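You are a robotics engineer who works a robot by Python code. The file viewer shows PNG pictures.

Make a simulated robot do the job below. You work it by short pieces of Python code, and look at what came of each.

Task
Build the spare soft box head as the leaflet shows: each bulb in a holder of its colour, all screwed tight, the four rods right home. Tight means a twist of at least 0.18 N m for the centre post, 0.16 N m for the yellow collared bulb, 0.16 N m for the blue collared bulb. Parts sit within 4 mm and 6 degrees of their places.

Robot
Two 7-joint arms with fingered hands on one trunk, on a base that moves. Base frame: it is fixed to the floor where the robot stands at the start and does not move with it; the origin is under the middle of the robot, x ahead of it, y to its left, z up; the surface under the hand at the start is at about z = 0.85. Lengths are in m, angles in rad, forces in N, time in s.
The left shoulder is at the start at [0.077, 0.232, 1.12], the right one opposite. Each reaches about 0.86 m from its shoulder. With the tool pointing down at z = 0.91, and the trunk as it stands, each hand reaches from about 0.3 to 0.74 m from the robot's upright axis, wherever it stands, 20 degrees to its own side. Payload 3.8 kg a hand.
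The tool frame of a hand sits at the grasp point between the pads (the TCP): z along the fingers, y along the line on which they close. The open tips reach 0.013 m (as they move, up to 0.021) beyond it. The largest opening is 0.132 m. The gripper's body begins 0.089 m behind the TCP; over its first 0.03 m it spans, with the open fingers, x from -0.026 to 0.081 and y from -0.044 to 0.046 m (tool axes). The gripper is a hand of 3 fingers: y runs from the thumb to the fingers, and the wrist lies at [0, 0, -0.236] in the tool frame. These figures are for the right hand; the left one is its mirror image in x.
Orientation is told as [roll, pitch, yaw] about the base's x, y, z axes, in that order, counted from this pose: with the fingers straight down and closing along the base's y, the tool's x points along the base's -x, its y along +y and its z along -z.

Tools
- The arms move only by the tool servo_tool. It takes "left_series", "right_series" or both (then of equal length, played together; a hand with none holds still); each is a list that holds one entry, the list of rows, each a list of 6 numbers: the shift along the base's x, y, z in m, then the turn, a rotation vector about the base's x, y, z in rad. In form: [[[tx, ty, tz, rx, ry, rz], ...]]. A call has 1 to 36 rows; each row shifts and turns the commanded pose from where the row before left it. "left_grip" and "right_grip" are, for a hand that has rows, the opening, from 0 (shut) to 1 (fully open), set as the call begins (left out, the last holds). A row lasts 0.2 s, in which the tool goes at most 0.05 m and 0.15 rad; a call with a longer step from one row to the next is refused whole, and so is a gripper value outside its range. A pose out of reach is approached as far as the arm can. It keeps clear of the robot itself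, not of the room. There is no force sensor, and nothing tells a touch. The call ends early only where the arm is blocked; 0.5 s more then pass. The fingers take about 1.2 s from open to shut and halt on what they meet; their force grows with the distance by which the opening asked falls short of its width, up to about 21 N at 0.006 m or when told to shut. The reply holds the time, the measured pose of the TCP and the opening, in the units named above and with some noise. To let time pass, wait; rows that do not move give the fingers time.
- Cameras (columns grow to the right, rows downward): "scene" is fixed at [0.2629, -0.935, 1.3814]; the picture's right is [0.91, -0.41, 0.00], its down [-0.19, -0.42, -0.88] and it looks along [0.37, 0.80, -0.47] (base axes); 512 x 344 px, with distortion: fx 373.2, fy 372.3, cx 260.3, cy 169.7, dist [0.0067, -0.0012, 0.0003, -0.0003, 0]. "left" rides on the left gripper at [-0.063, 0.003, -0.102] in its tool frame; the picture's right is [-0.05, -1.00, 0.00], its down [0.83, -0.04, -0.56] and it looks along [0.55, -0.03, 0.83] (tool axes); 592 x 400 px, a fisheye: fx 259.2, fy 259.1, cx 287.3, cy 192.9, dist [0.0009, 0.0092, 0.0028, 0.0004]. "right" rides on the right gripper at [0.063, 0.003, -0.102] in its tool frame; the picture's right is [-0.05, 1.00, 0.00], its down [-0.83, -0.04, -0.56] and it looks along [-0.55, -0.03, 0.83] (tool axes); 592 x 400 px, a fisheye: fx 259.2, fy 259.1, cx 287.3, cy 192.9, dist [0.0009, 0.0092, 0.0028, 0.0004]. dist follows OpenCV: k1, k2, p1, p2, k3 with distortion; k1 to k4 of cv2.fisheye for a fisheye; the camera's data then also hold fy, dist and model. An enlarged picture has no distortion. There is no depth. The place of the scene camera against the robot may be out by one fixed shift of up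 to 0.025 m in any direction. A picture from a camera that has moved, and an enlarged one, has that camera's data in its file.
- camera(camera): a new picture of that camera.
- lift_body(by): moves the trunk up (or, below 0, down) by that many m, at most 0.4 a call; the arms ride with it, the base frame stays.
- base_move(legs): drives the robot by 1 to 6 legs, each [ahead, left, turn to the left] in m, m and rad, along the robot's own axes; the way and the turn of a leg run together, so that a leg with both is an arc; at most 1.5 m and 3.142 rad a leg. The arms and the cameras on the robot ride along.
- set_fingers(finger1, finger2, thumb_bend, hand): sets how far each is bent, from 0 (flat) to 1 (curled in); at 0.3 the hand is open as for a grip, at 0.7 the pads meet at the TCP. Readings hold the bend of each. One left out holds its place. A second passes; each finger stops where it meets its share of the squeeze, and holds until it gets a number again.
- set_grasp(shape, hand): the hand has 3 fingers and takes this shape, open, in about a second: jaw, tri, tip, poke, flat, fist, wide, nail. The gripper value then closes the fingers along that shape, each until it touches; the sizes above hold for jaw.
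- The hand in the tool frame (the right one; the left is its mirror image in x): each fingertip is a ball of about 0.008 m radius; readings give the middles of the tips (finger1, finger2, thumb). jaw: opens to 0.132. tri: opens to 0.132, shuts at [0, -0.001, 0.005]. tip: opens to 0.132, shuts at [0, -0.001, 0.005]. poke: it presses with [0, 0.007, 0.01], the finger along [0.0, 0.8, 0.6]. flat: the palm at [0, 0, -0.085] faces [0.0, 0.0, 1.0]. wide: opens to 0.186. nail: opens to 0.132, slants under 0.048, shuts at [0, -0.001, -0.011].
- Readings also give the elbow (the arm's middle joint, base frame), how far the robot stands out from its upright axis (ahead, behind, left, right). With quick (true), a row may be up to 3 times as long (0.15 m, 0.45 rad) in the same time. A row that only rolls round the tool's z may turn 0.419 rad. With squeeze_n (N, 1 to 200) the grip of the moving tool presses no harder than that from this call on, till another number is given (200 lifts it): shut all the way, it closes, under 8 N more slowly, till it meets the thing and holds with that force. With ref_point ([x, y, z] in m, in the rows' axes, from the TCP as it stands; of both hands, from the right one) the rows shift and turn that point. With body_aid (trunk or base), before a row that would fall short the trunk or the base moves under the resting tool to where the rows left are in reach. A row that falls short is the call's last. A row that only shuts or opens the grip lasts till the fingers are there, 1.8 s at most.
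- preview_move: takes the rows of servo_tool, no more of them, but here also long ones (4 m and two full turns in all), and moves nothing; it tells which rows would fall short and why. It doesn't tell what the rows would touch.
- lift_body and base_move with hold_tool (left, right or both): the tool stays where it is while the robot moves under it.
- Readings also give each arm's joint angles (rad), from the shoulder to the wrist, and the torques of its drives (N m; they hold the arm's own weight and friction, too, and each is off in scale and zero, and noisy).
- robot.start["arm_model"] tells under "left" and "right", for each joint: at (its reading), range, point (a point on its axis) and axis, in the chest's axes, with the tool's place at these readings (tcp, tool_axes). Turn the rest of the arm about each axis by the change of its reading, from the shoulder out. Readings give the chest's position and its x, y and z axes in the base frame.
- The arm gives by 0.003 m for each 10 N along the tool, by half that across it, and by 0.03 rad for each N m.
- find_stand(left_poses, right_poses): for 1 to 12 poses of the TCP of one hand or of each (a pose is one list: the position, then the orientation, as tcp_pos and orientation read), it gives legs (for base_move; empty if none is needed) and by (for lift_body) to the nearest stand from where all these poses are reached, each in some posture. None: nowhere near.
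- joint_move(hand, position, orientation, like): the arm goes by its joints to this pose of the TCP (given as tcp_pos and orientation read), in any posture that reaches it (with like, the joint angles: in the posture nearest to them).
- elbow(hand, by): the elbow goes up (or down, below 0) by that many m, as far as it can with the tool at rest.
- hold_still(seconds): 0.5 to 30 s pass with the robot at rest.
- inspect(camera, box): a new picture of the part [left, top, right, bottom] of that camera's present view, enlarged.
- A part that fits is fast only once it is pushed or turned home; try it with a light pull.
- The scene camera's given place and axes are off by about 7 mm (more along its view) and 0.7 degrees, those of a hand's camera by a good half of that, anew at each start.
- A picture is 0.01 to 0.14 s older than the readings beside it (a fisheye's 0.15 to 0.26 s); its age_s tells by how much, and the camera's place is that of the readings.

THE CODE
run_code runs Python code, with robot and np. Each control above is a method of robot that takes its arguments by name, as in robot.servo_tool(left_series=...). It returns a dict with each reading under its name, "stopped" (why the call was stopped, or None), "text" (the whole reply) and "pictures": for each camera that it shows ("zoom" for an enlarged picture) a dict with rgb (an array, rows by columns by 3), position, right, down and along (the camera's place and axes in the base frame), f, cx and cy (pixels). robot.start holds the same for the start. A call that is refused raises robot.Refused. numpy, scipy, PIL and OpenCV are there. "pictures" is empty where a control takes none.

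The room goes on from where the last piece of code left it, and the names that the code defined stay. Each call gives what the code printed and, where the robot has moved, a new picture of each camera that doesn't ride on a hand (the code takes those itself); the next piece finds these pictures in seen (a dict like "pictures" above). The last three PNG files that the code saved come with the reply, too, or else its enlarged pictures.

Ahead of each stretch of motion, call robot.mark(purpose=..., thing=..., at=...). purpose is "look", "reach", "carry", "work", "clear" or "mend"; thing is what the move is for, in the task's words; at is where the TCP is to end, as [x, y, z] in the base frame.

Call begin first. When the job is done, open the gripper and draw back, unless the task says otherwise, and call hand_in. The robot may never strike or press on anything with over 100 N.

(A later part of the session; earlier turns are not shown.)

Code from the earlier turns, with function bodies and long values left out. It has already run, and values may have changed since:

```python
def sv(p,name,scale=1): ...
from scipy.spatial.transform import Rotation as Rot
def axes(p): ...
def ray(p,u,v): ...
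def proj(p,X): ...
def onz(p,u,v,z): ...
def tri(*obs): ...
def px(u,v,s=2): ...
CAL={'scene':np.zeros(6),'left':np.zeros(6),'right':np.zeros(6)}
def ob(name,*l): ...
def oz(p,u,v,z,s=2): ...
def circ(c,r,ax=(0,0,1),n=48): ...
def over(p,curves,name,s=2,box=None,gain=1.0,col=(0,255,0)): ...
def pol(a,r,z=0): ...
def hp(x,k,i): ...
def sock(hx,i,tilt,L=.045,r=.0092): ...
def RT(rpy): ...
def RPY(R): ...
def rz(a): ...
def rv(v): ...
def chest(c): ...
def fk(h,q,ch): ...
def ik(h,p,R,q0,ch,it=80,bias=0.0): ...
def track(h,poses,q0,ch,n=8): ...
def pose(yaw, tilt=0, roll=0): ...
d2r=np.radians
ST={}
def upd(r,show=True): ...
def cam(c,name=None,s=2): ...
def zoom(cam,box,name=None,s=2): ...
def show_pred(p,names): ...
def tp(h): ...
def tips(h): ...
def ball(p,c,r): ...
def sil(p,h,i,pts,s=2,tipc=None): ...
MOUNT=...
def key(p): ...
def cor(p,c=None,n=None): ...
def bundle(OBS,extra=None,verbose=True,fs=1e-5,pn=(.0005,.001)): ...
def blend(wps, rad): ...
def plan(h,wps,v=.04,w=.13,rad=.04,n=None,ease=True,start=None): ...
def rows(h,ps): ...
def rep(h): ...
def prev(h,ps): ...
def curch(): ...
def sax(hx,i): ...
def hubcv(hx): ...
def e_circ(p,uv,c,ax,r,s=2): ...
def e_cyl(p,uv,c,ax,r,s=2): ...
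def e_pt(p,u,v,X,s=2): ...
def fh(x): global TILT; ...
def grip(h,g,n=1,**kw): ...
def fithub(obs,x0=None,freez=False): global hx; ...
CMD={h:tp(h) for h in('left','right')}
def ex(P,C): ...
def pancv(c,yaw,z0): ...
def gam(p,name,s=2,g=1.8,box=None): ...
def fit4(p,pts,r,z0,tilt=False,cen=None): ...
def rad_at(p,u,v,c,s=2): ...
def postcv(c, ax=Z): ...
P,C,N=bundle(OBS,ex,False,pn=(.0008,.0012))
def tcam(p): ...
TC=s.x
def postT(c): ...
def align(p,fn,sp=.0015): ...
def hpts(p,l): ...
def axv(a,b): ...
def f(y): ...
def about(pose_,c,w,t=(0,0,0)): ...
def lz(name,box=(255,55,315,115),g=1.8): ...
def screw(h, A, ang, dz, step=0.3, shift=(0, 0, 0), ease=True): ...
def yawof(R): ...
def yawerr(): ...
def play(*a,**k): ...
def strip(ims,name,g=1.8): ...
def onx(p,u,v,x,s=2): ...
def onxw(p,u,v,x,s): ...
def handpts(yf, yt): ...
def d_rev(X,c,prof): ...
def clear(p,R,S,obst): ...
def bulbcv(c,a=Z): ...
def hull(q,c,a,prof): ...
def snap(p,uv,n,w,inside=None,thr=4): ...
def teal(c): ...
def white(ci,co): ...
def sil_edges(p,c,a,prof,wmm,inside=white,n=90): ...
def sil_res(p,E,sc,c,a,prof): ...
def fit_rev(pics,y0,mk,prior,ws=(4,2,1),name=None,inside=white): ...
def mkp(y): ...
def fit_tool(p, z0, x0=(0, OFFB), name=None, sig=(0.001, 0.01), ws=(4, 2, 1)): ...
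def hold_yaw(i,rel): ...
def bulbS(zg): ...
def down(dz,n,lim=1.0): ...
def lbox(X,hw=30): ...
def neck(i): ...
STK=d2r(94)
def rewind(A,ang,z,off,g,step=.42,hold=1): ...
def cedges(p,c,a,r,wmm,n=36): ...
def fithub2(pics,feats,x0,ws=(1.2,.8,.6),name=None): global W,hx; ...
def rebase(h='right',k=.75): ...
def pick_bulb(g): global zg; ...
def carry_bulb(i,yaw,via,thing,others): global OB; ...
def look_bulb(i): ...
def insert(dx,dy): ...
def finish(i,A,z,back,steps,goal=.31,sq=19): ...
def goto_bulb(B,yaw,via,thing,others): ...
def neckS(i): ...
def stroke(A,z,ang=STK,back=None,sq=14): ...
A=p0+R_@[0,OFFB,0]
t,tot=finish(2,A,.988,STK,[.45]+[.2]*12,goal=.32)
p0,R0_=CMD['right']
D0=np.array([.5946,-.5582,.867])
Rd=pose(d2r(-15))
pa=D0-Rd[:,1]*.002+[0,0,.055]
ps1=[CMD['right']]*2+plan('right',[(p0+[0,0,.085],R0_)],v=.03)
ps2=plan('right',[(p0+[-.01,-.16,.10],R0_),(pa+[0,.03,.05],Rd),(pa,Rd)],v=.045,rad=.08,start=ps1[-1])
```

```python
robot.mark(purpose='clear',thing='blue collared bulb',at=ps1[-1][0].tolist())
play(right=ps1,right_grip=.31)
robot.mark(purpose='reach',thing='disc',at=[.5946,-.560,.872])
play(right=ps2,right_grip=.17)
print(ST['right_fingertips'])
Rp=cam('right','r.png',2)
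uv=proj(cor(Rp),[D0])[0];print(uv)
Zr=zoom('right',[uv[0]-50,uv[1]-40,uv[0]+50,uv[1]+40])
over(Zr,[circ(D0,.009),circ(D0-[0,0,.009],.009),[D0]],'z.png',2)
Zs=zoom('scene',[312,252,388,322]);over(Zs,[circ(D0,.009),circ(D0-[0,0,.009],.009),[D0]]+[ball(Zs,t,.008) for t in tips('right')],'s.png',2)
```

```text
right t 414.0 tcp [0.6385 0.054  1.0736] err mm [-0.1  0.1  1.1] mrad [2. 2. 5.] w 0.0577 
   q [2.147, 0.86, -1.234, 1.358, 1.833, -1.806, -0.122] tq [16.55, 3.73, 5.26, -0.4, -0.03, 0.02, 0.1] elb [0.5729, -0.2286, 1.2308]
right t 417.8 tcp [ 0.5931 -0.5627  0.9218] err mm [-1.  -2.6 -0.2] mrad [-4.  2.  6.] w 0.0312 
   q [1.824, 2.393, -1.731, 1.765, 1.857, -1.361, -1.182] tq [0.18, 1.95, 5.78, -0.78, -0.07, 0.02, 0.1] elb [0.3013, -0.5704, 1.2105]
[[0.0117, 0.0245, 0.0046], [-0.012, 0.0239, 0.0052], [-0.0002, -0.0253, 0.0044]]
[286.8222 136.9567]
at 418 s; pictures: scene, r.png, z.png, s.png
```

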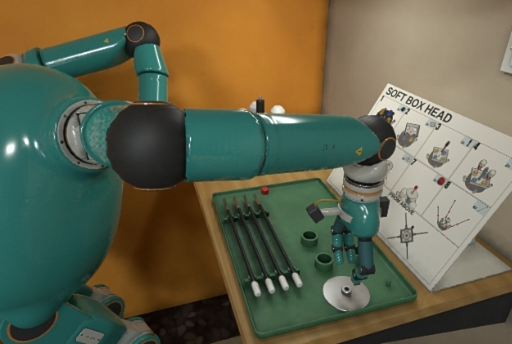

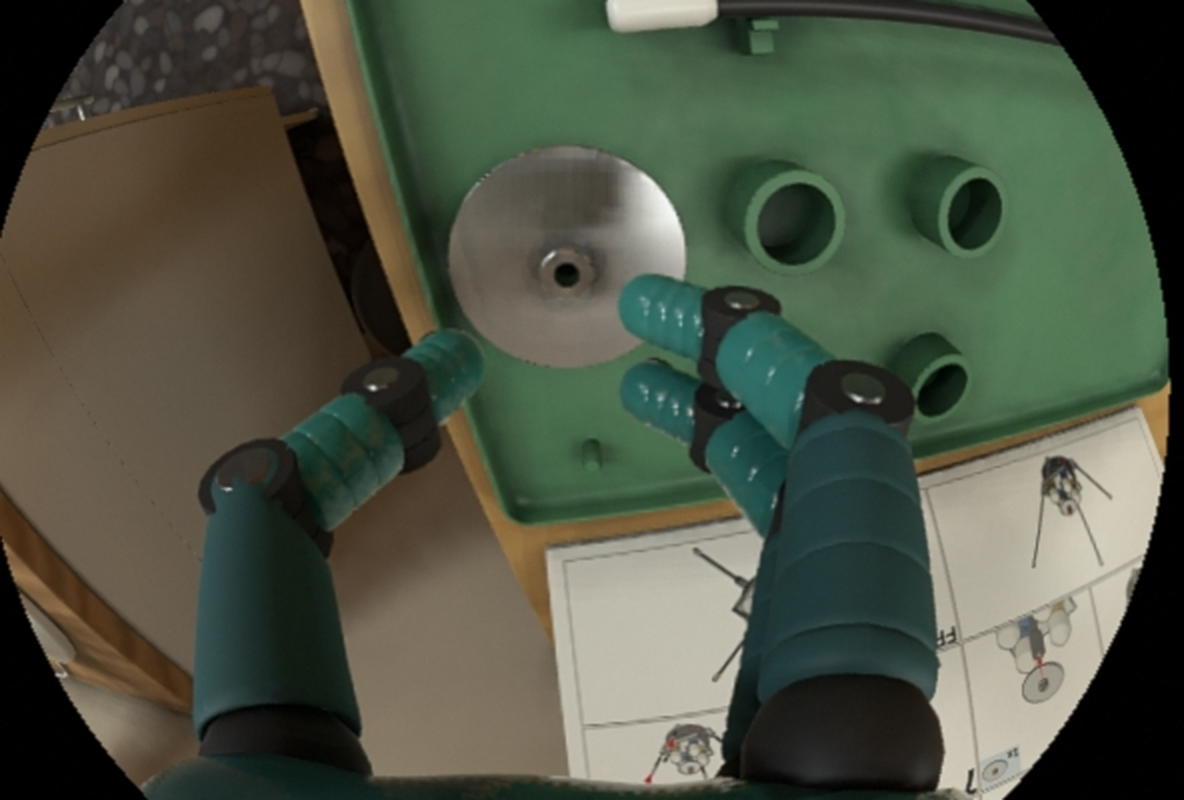

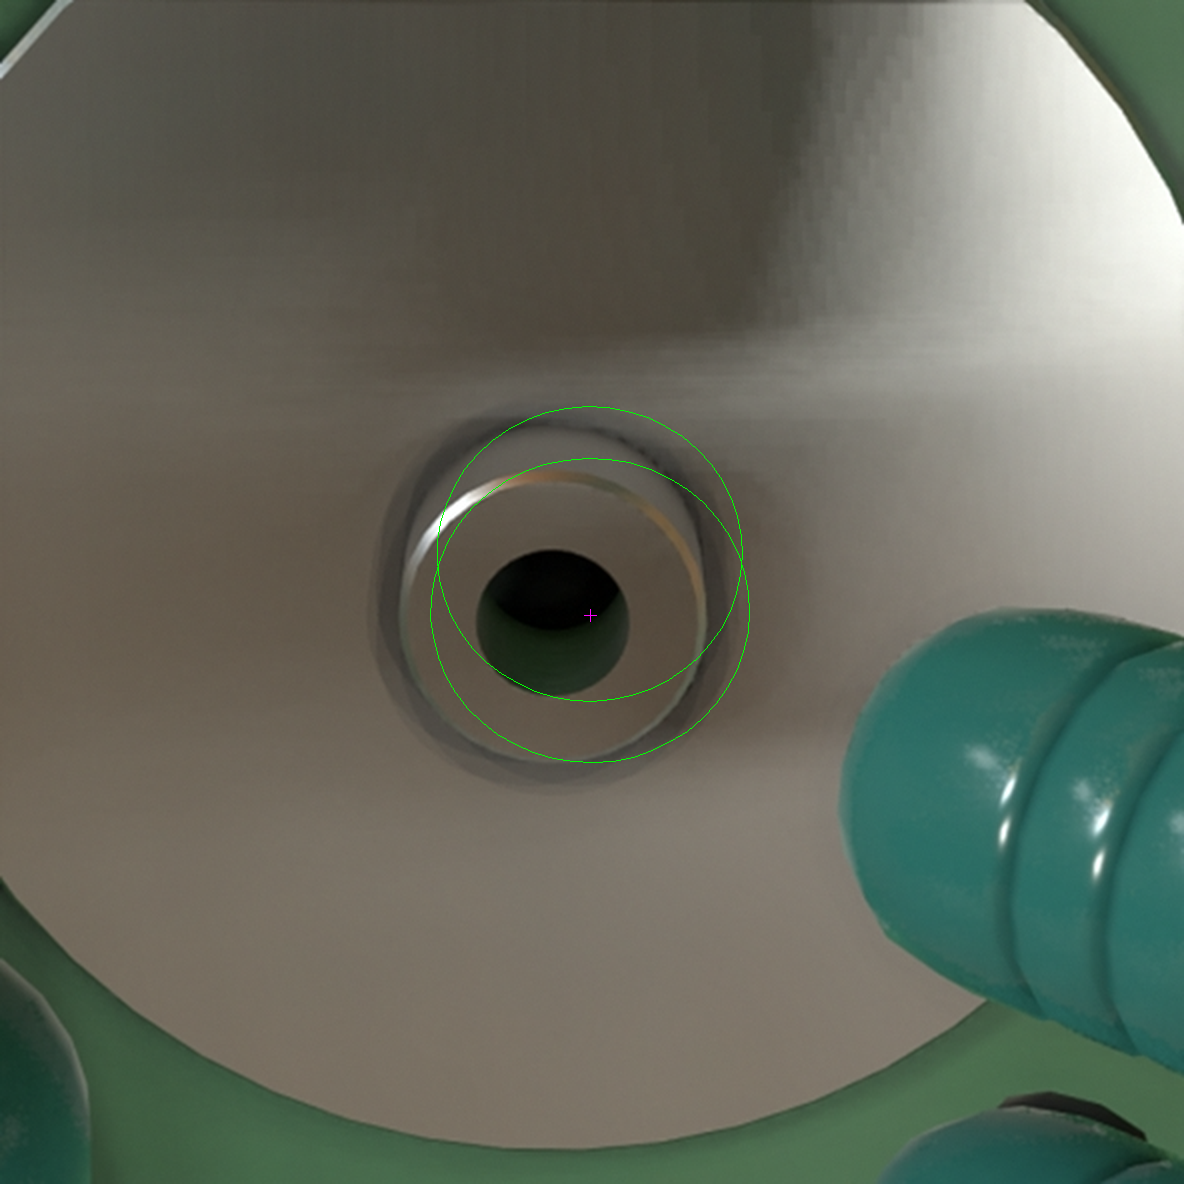

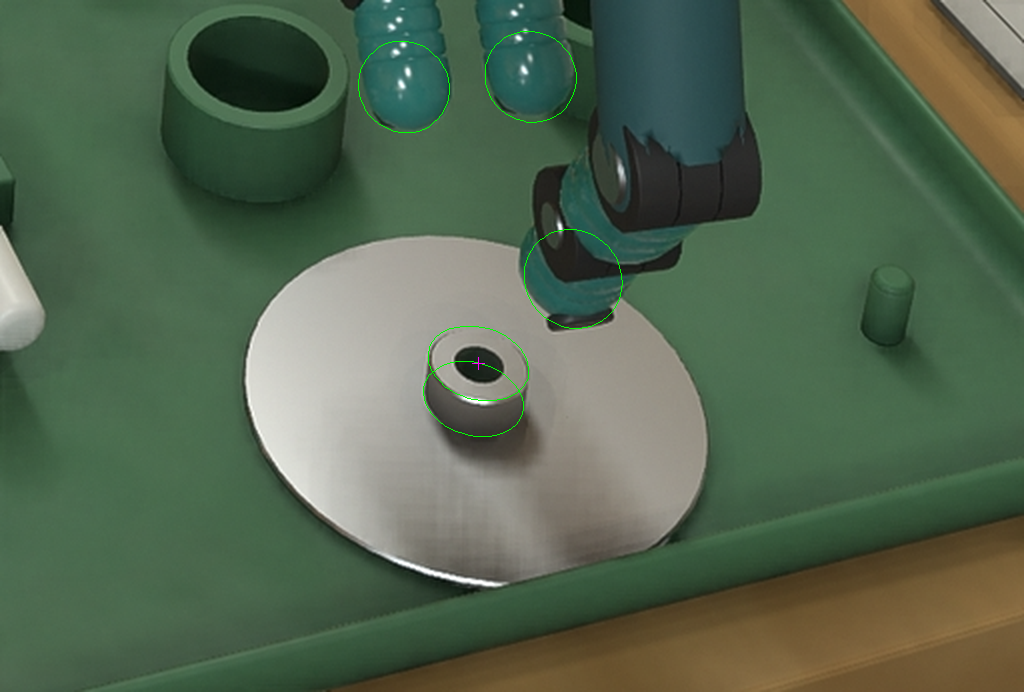

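```python
def mpose(h,n=6):
    # mean measured tool pose from several pictures' camera places
    Ps=[];Rs=[]
    for k in range(n):
        p=cam(h);q=cor(p);t=tcam(p)
        Ab=np.array([q['right'],q['down'],q['along']]).T;At=np.array([t['right'],t['down'],t['along']]).T
        R=Ab@At.T;Rs.append(R);Ps.append(q['position'])
    R=Rot.from_matrix(np.array(Rs)).mean().as_matrix();return np.mean(Ps,0)-R@t['position'],R
def bcam(p,T):
    t=tcam(p);q=dict(t);q['position']=T[0]+T[1]@t['position']
    for k in('right','down','along'):q[k]=T[1]@t[k]
    q['f']=cor(p)['f']
    if 'fy' in p:q['fy']=cor(p)['fy']
    return q
print(MOUNT['right'],TC,CAL['right'])
print(np.array([Zr['right'],Zr['down'],Zr['along']]),np.array([Rp['right'],Rp['down'],Rp['along']]))
print({k:v for k,v in Zr.items() if k!='rgb'})
T=mpose('right',8);print(T[0],tp('right')[0],CMD['right'][0])
```

```text
(array([ 0.063 ,  0.003 , -0.1015]), array([[-0.0517,  0.9987, -0.0018],
       [-0.8302, -0.044 , -0.5558],
       [-0.5551, -0.0272,  0.8313]])) [ 0.0002  0.0007 -0.0006] [ 0.0046  0.0005  0.0017  0.002   0.0029  0.0096 -0.    ]
[[ 0.3004  0.9538 -0.0033]
 [ 0.7927 -0.2477  0.557 ]
 [ 0.5304 -0.17   -0.8305]] [[ 0.3004  0.9538 -0.0033]
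 [ 0.7927 -0.2477  0.557 ]
 [ 0.5304 -0.17   -0.8305]]
{'position': array([ 0.5339, -0.5439,  1.0236]), 'right': array([ 0.3004,  0.9538, -0.0033]), 'down': array([ 0.7927, -0.2477,  0.557 ]), 'along': array([ 0.5304, -0.17  , -0.8305]), 'f': 1444.9, 'cx': 297.6, 'cy': 624.2, 'age_s': 0.235, 'cam': 'right'}
[ 0.5968 -0.5594  0.9203] [ 0.5931 -0.5627  0.9218] [ 0.5941 -0.5601  0.922 ]
at 418 s; pictures: none, as the robot has not moved
```

```python
def mpose(h,n=6):
    Ps=[];Rs=[]
    for k in range(n):
        p=cam(h)
        Ab=np.array([p['right'],p['down'],p['along']]).T;At=np.array(MOUNT[h][1]).T
        Rs.append(Ab@At.T);Ps.append(p['position'])
    R=Rot.from_matrix(np.array(Rs)).mean().as_matrix();return np.mean(Ps,0)-R@MOUNT[h][0],R
def bcam(p,T):
    t=tcam(p);q=dict(t);q['position']=T[0]+T[1]@t['position']
    for k in('right','down','along'):q[k]=T[1]@t[k]
    return q
T=mpose('right',8);print(T[0],tp('right')[0],CMD['right'][0])
Zb=bcam(Zr,T)
X,res=tri((cor(Zb),*px(552.5,622)),(cor(Zs),*px(478.5,364)));print(X,res,(X-T[0])@T[1])
print(oz(Zb,552.5,622,.867))
Zt=tcam(zoom('right',[200,110,380,230]));over(Zt,[ball(Zt,np.array(t),.008) for t in ST['right_fingertips']],'z.png',2)
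```

```text
[ 0.5941 -0.5631  0.9222] [ 0.5931 -0.5627  0.9218] [ 0.5941 -0.5601  0.922 ]
[ 0.5938 -0.5595  0.8684] [0.0002, 0.0002] [0.0013 0.0037 0.0537]
[ 0.5946 -0.5597  0.867 ]
at 418 s; pictures: z.png
```

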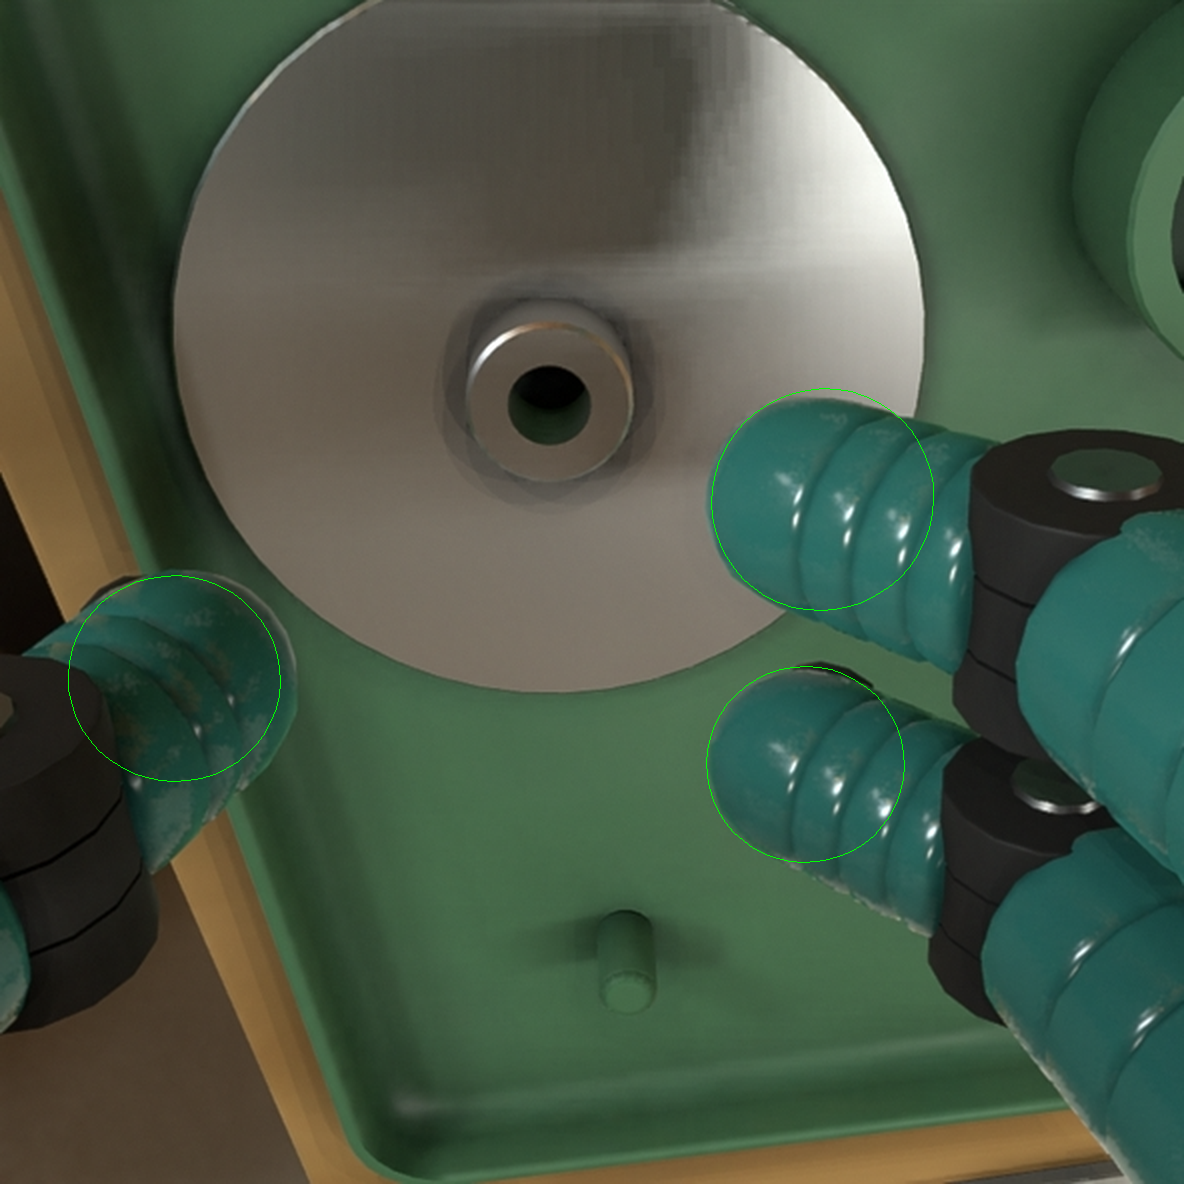

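```python
CMD['right']=(T[0].copy(),CMD['right'][1])
tq0=np.array(ST['right_joint torques'])
Xb=np.array([.5942,-.5596,.8677]);pg=Xb-Rd[:,1]*.0025;pg[2]=.8725
play(right=plan('right',[(pg+[0,0,.015],Rd),(pg,Rd)],v=.016,rad=.01))
T=mpose('right',6);print(T[0],pg,np.array(ST['right_joint torques'])-tq0)
Zt=tcam(zoom('right',[220,150,340,250]));over(Zt,[circ([0,.0025,.0045],.0087),circ([0,.0025,.0135],.0087)],'z.png',2)
Zs=zoom('scene',[312,252,388,322]);over(Zs,[ball(Zs,t,.008) for t in tips('right')],'s.png',2)
```

```text
right t 419.3 tcp [ 0.5916 -0.5612  0.8736] err mm [-2.   0.8  1.1] mrad [-4.  0.  6.] w 0.0312 
   q [1.81, 2.372, -1.836, 1.789, 1.845, -1.22, -1.175] tq [0.3, 2.59, 5.12, -0.93, -0.07, 0.03, 0.12] elb [0.3071, -0.5719, 1.204]
[ 0.592  -0.5612  0.8733] [ 0.5936 -0.562   0.8725] [ 0.12  0.64 -0.66 -0.15  0.    0.01  0.02]
at 419 s; pictures: scene, z.png, s.png
```

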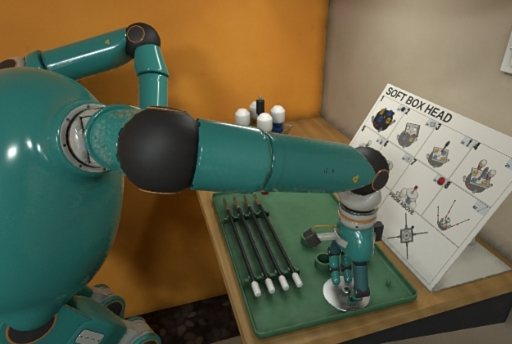

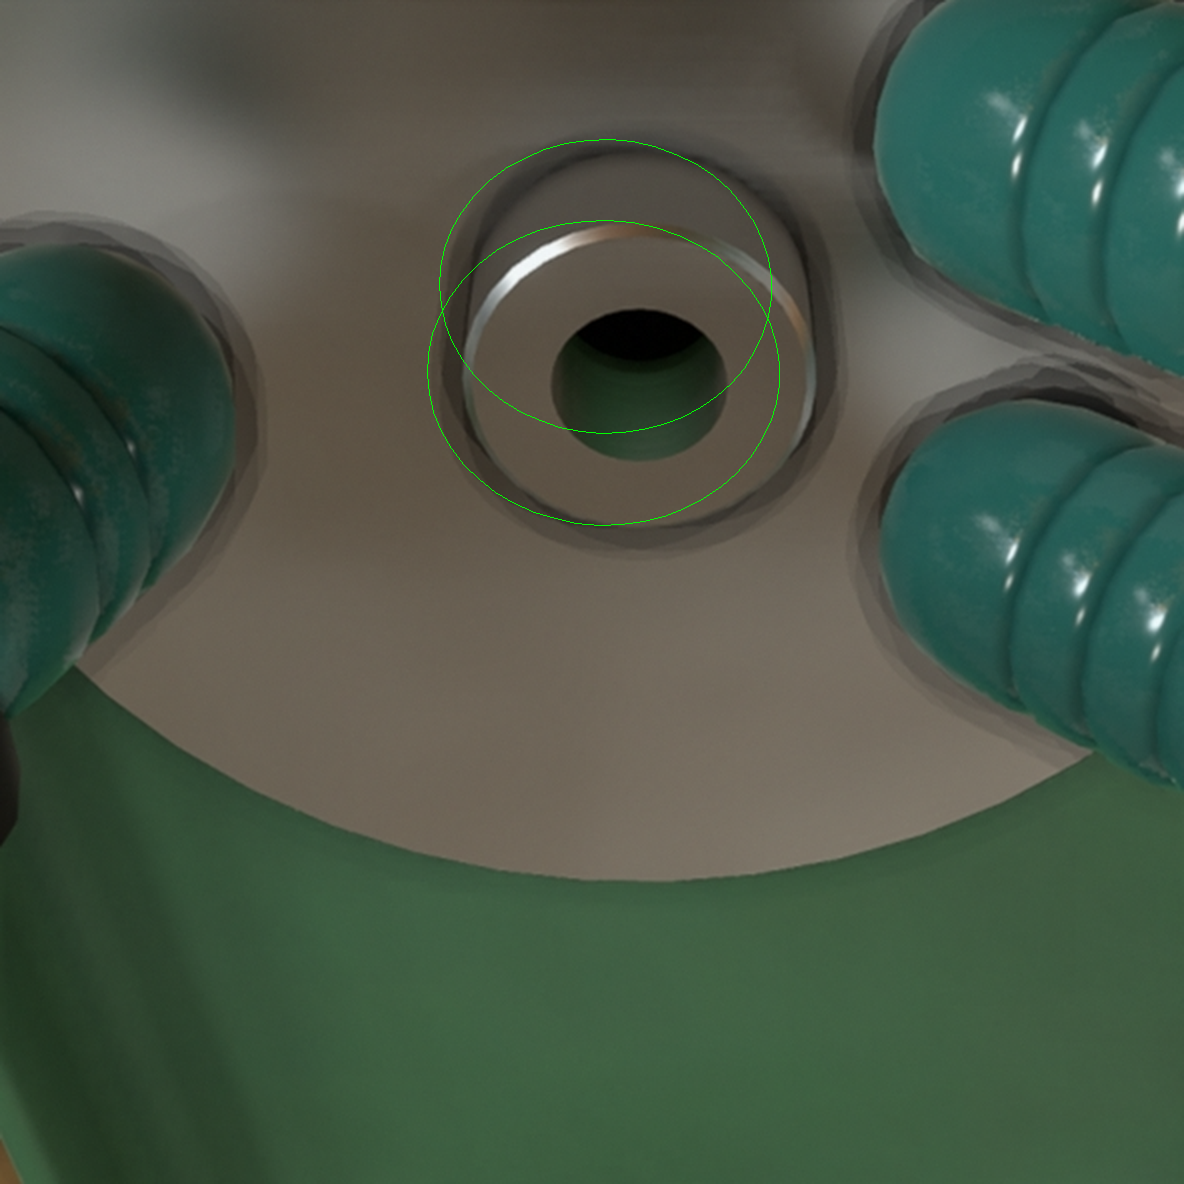

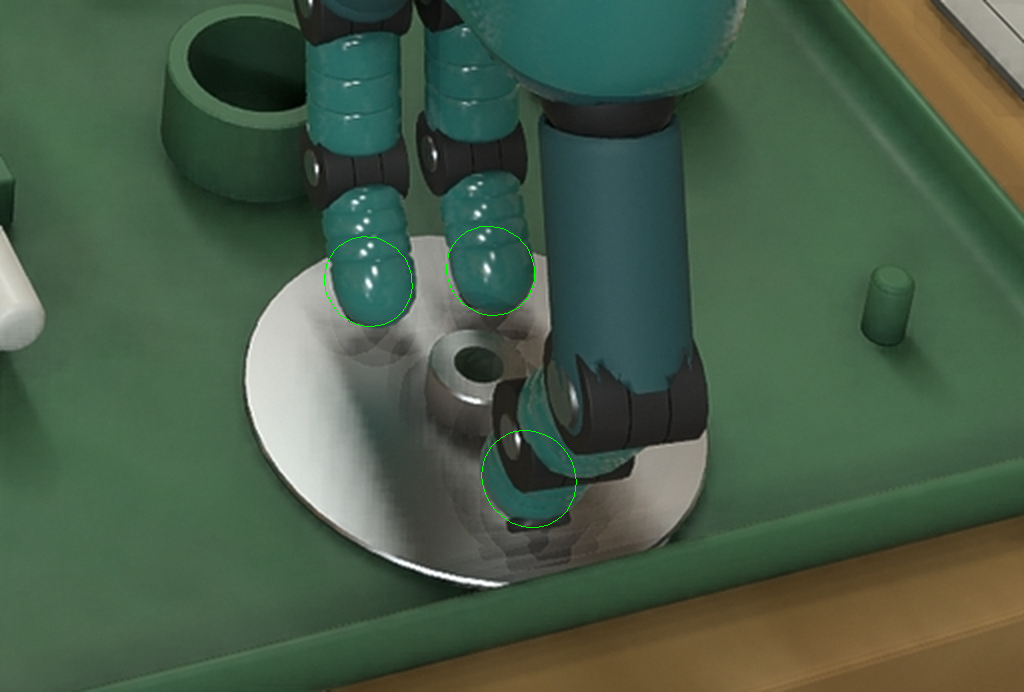

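```python
p0,R_=CMD['right'];pg=p0+R_@[-.0007,.0016,.0013]
play(right=[((p0+pg)/2,R_),(pg,R_)])
grip('right',0,squeeze_n=7);grip('right',0,squeeze_n=14)
print(ST['right_fingertips'])
Zt=tcam(zoom('right',[220,150,340,250]));over(Zt,[circ([0,.0025,.0045],.0087),circ([0,.0025,.0135],.0087)],'z.png',2)
Zs=zoom('scene',[312,252,388,322],'s.png')
```

```text
right t 419.9 tcp [ 0.5931 -0.5603  0.8711] err mm [-1.5  0.4 -0.1] mrad [-4.  0.  6.] w 0.0312 
   q [1.81, 2.368, -1.84, 1.792, 1.843, -1.215, -1.169] tq [0.49, 1.89, 5.4, -0.88, -0.03, -0.02, 0.09] elb [0.31, -0.5706, 1.2004]
right t 421.4 tcp [ 0.593  -0.5603  0.8712] err mm [-1.6  0.4 -0. ] mrad [-4.  0.  6.] w 0.01 
   q [1.81, 2.368, -1.84, 1.792, 1.843, -1.215, -1.169] tq [0.57, 1.88, 5.09, -1.18, -0.01, 0.08, 0.03] elb [0.31, -0.5706, 1.2004]
right t 422.1 tcp [ 0.5934 -0.559   0.873 ] err mm [-1.2  1.7  1.8] mrad [-4. -2.  8.] w 0.0081 
   q [1.81, 2.37, -1.836, 1.791, 1.843, -1.218, -1.169] tq [0.55, 1.72, 3.86, -0.52, 0.15, -0.04, 0.06] elb [0.3064, -0.5722, 1.2052]
[[0.0115, 0.0043, 0.0047], [-0.0118, 0.0098, 0.0048], [-0.0004, -0.0118, 0.0028]]
at 422 s; pictures: scene, z.png, s.png
```

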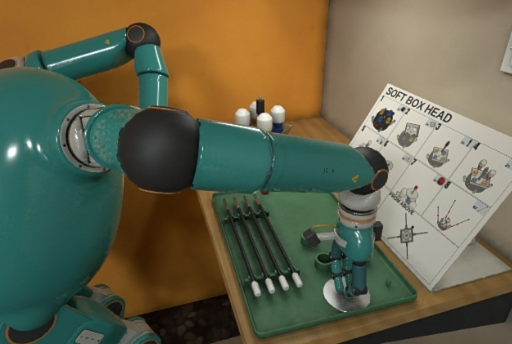

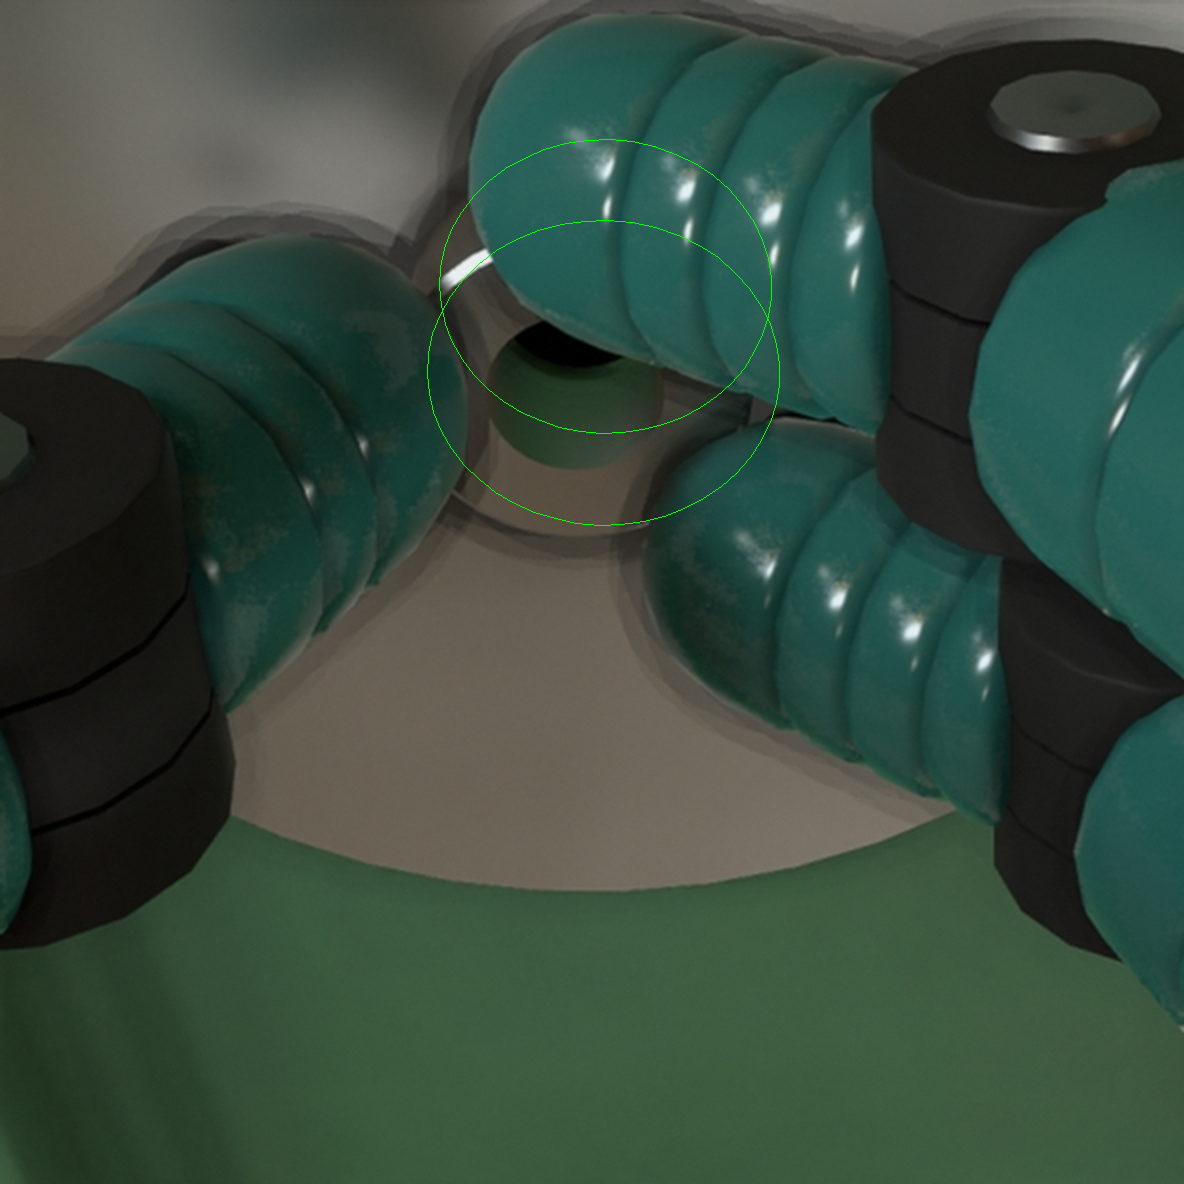

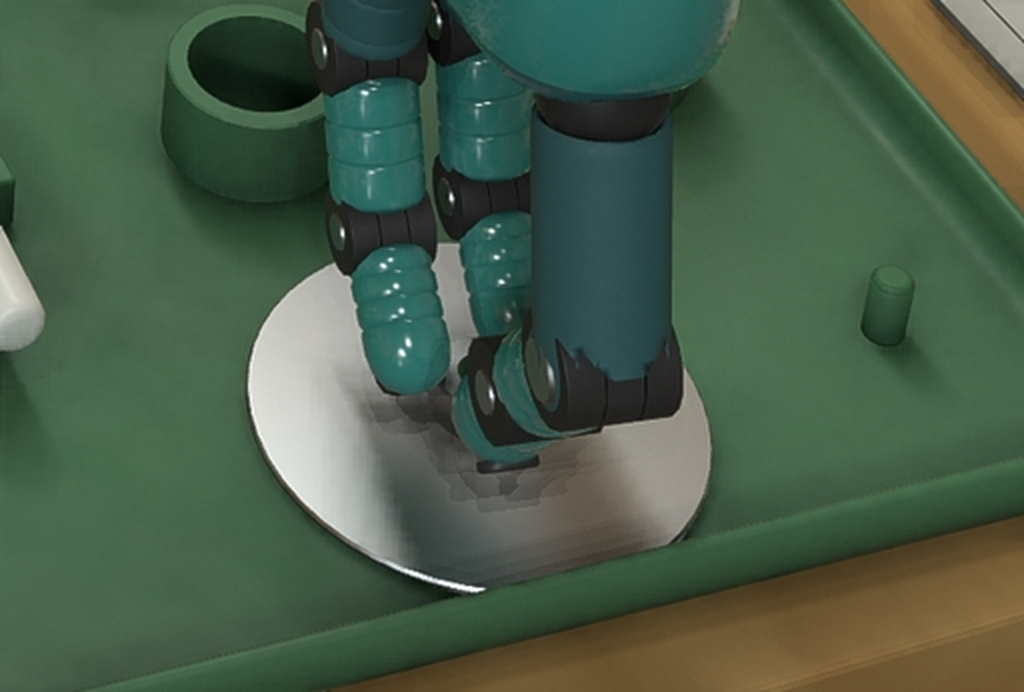

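```python
def jac(h):
    q=np.array(ST[h+'_joint angles'] if h+'_joint angles' in ST else ST[[k for k in ST if k.startswith(h) and 'joint' in k and 'torq' not in k][0]])
    t,Rt,pts,axs=fk(h,q,curch());return np.vstack([np.cross(axs,t-pts).T,axs.T])
def wrench(h,t0):
    dt=np.array(ST[h+'_joint torques'])-t0;J=jac(h);w=np.array([1,1,1,1,3,3,6.])
    A=np.vstack([J.T*w[:,None],np.diag([.02,.02,.02,3,3,3])]);return -np.linalg.lstsq(A,np.r_[dt*w,np.zeros(6)],rcond=None)[0]
def feel(d,n,lim=3.,h='right',t0=None):
    d=np.array(d,float);u=d/np.linalg.norm(d)
    if t0 is None:t0=np.array(ST[h+'_joint torques'])
    for k in range(n):
        p0,R_=CMD[h];play(**{h:[(p0+d,R_)]},show=False);F=wrench(h,t0);m=mpose(h,4)[0];e=(m-CMD[h][0])*1e3
        print('cmd',np.round(CMD[h][0],4),'meas',np.round(m,4),'err',np.round(e,1),'F',np.round(F[:3],1),'along',round(F[:3]@u,1))
        if F[:3]@u<-lim:break
robot.mark(purpose='mend',thing='disc',at=[.594,-.561,.868])
grip('right',.15)
T=mpose('right',6);print(T[0])
Zt=tcam(zoom('right',[220,150,340,250]));over(Zt,[circ([0,.0025,.0045],.0087),circ([0,.0025,.0135],.0087)],'z.png',2)
Zs=zoom('scene',[325,270,375,310],'s.png')
```

```text
right t 423.4 tcp [ 0.5931 -0.5598  0.8704] err mm [-1.5  0.9 -0.8] mrad [-3. -0.  8.] w 0.0288 
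   q [1.81, 2.368, -1.838, 1.792, 1.843, -1.216, -1.169] tq [0.89, 1.87, 5.37, -1.11, 0.02, -0.06, 0.05] elb [0.3115, -0.5745, 1.2067]
[ 0.5922 -0.5601  0.8721]
at 423 s; pictures: scene, z.png, s.png
```

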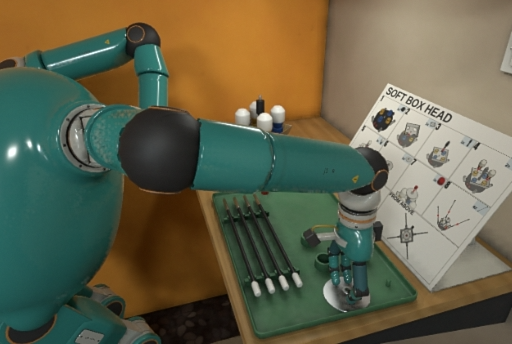

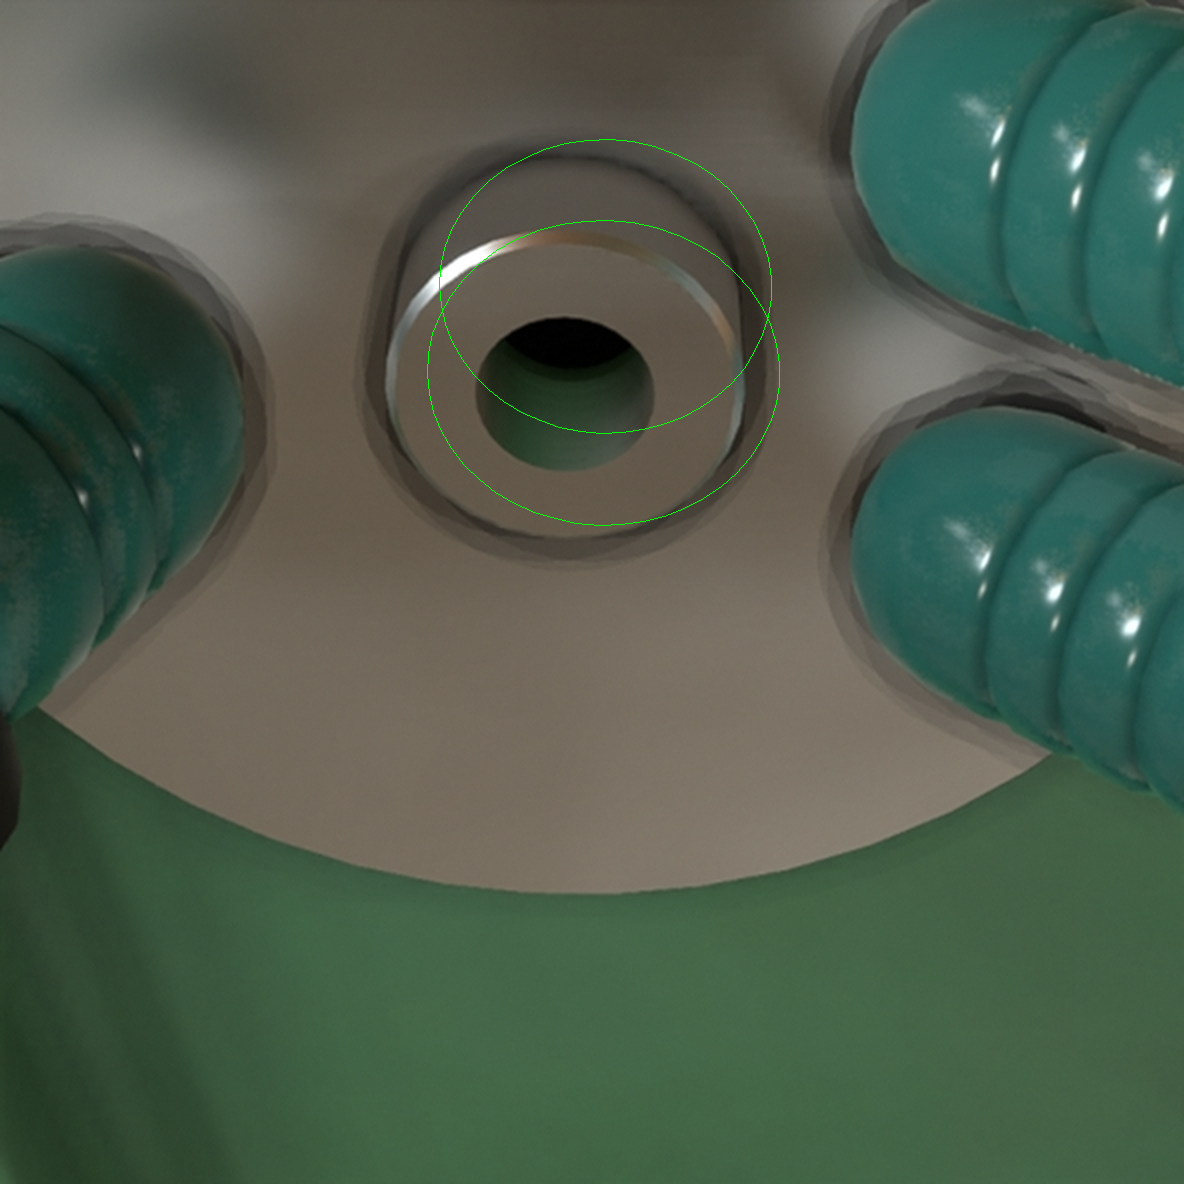

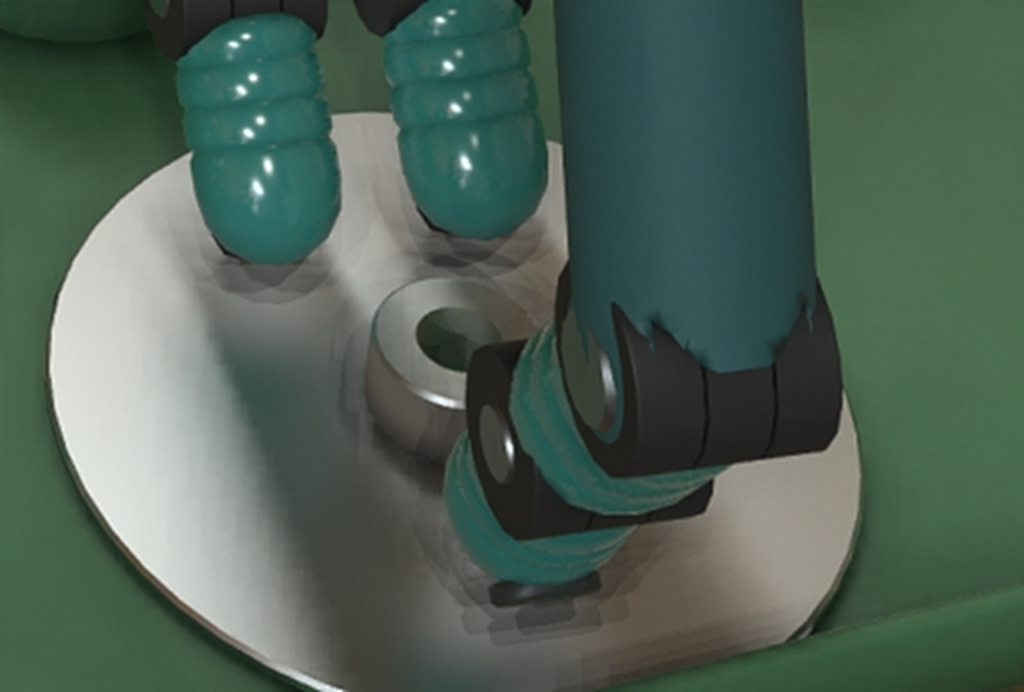

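```python
p0,R_=CMD['right'];t0=np.array(ST['right_joint torques'])
feel(R_@[-.0005,-.0013,.001],1,t0=t0)
feel([0,0,-.001],6,lim=2.5,t0=t0)
Zt=tcam(zoom('right',[220,150,340,250]));over(Zt,[circ([0,.0025,.0045],.0087),circ([0,.0025,.0135],.0087)],'z.png',2)
Zs=zoom('scene',[325,270,375,310],'s.png');print(ST['right_fingertips'])
```

```text
cmd [ 0.5948 -0.562   0.8702] meas [ 0.5932 -0.5613  0.8696] err [-1.6  0.8 -0.6] F [-0.3  0.1  0.6] along -0.4
cmd [ 0.5948 -0.562   0.8692] meas [ 0.5933 -0.5612  0.8695] err [-1.5  0.9  0.3] F [-0.4  0.4  3.7] along -3.7
[[0.0121, 0.0219, 0.005], [-0.0119, 0.0224, 0.0045], [-0.0003, -0.0233, 0.0044]]
at 424 s; pictures: scene, z.png, s.png
```

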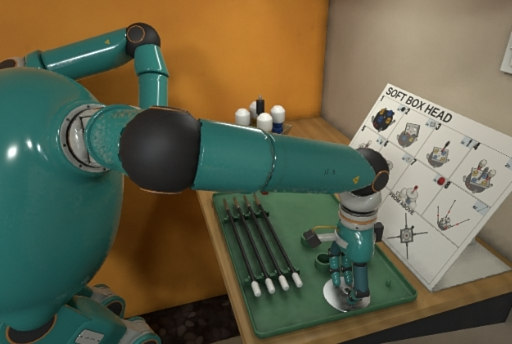

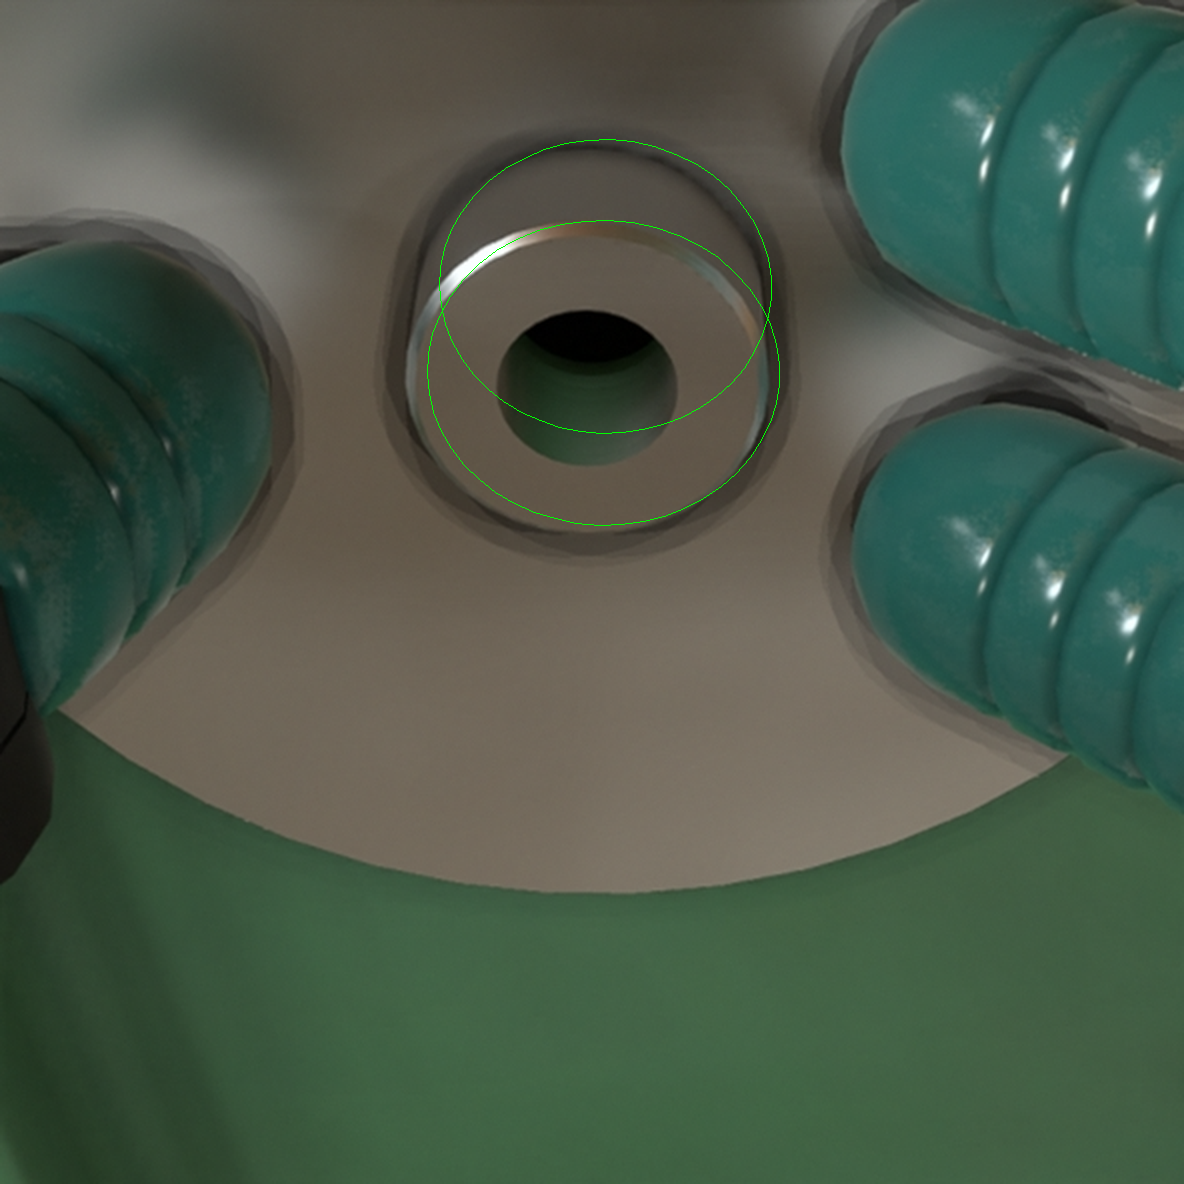

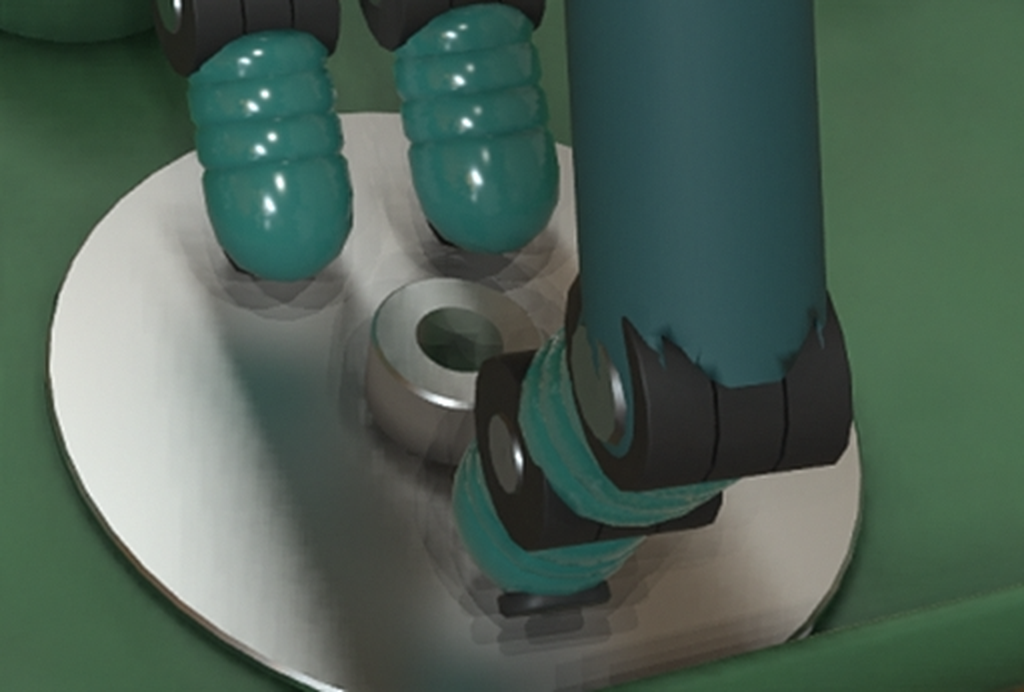

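```python
robot.mark(purpose='reach',thing='disc',at=[.593,-.561,.870])
p0,R_=CMD['right'];play(right=[(p0+[0,0,.0003],R_)],right_grip=0,squeeze_n=6);grip('right',0,squeeze_n=6,show=False)
print(ST['right_fingertips'],wrench('right',t0)[:3],mpose('right',4)[0])
Zt=tcam(zoom('right',[220,150,340,250]));over(Zt,[circ([0,.0025,.0045],.0087),circ([0,.0025,.0135],.0087)],'z.png',2)
Zs=zoom('scene',[325,270,375,310],'s.png')
```

```text
right t 425.4 tcp [ 0.5932 -0.5599  0.871 ] err mm [-1.6  2.1  1.5] mrad [-3. -0.  8.] w 0.0094 
   q [1.81, 2.367, -1.843, 1.787, 1.845, -1.211, -1.175] tq [0.21, 1.96, 4.34, -1.06, -0.2, -0.02, 0.1] elb [0.3098, -0.5718, 1.204]
[[0.012, 0.012, 0.0053], [-0.0117, 0.0117, 0.0054], [0.0001, -0.0139, 0.0044]] [-0.5298  0.1765  0.7057] [ 0.5923 -0.5604  0.8703]
at 426 s; pictures: scene, z.png, s.png
```

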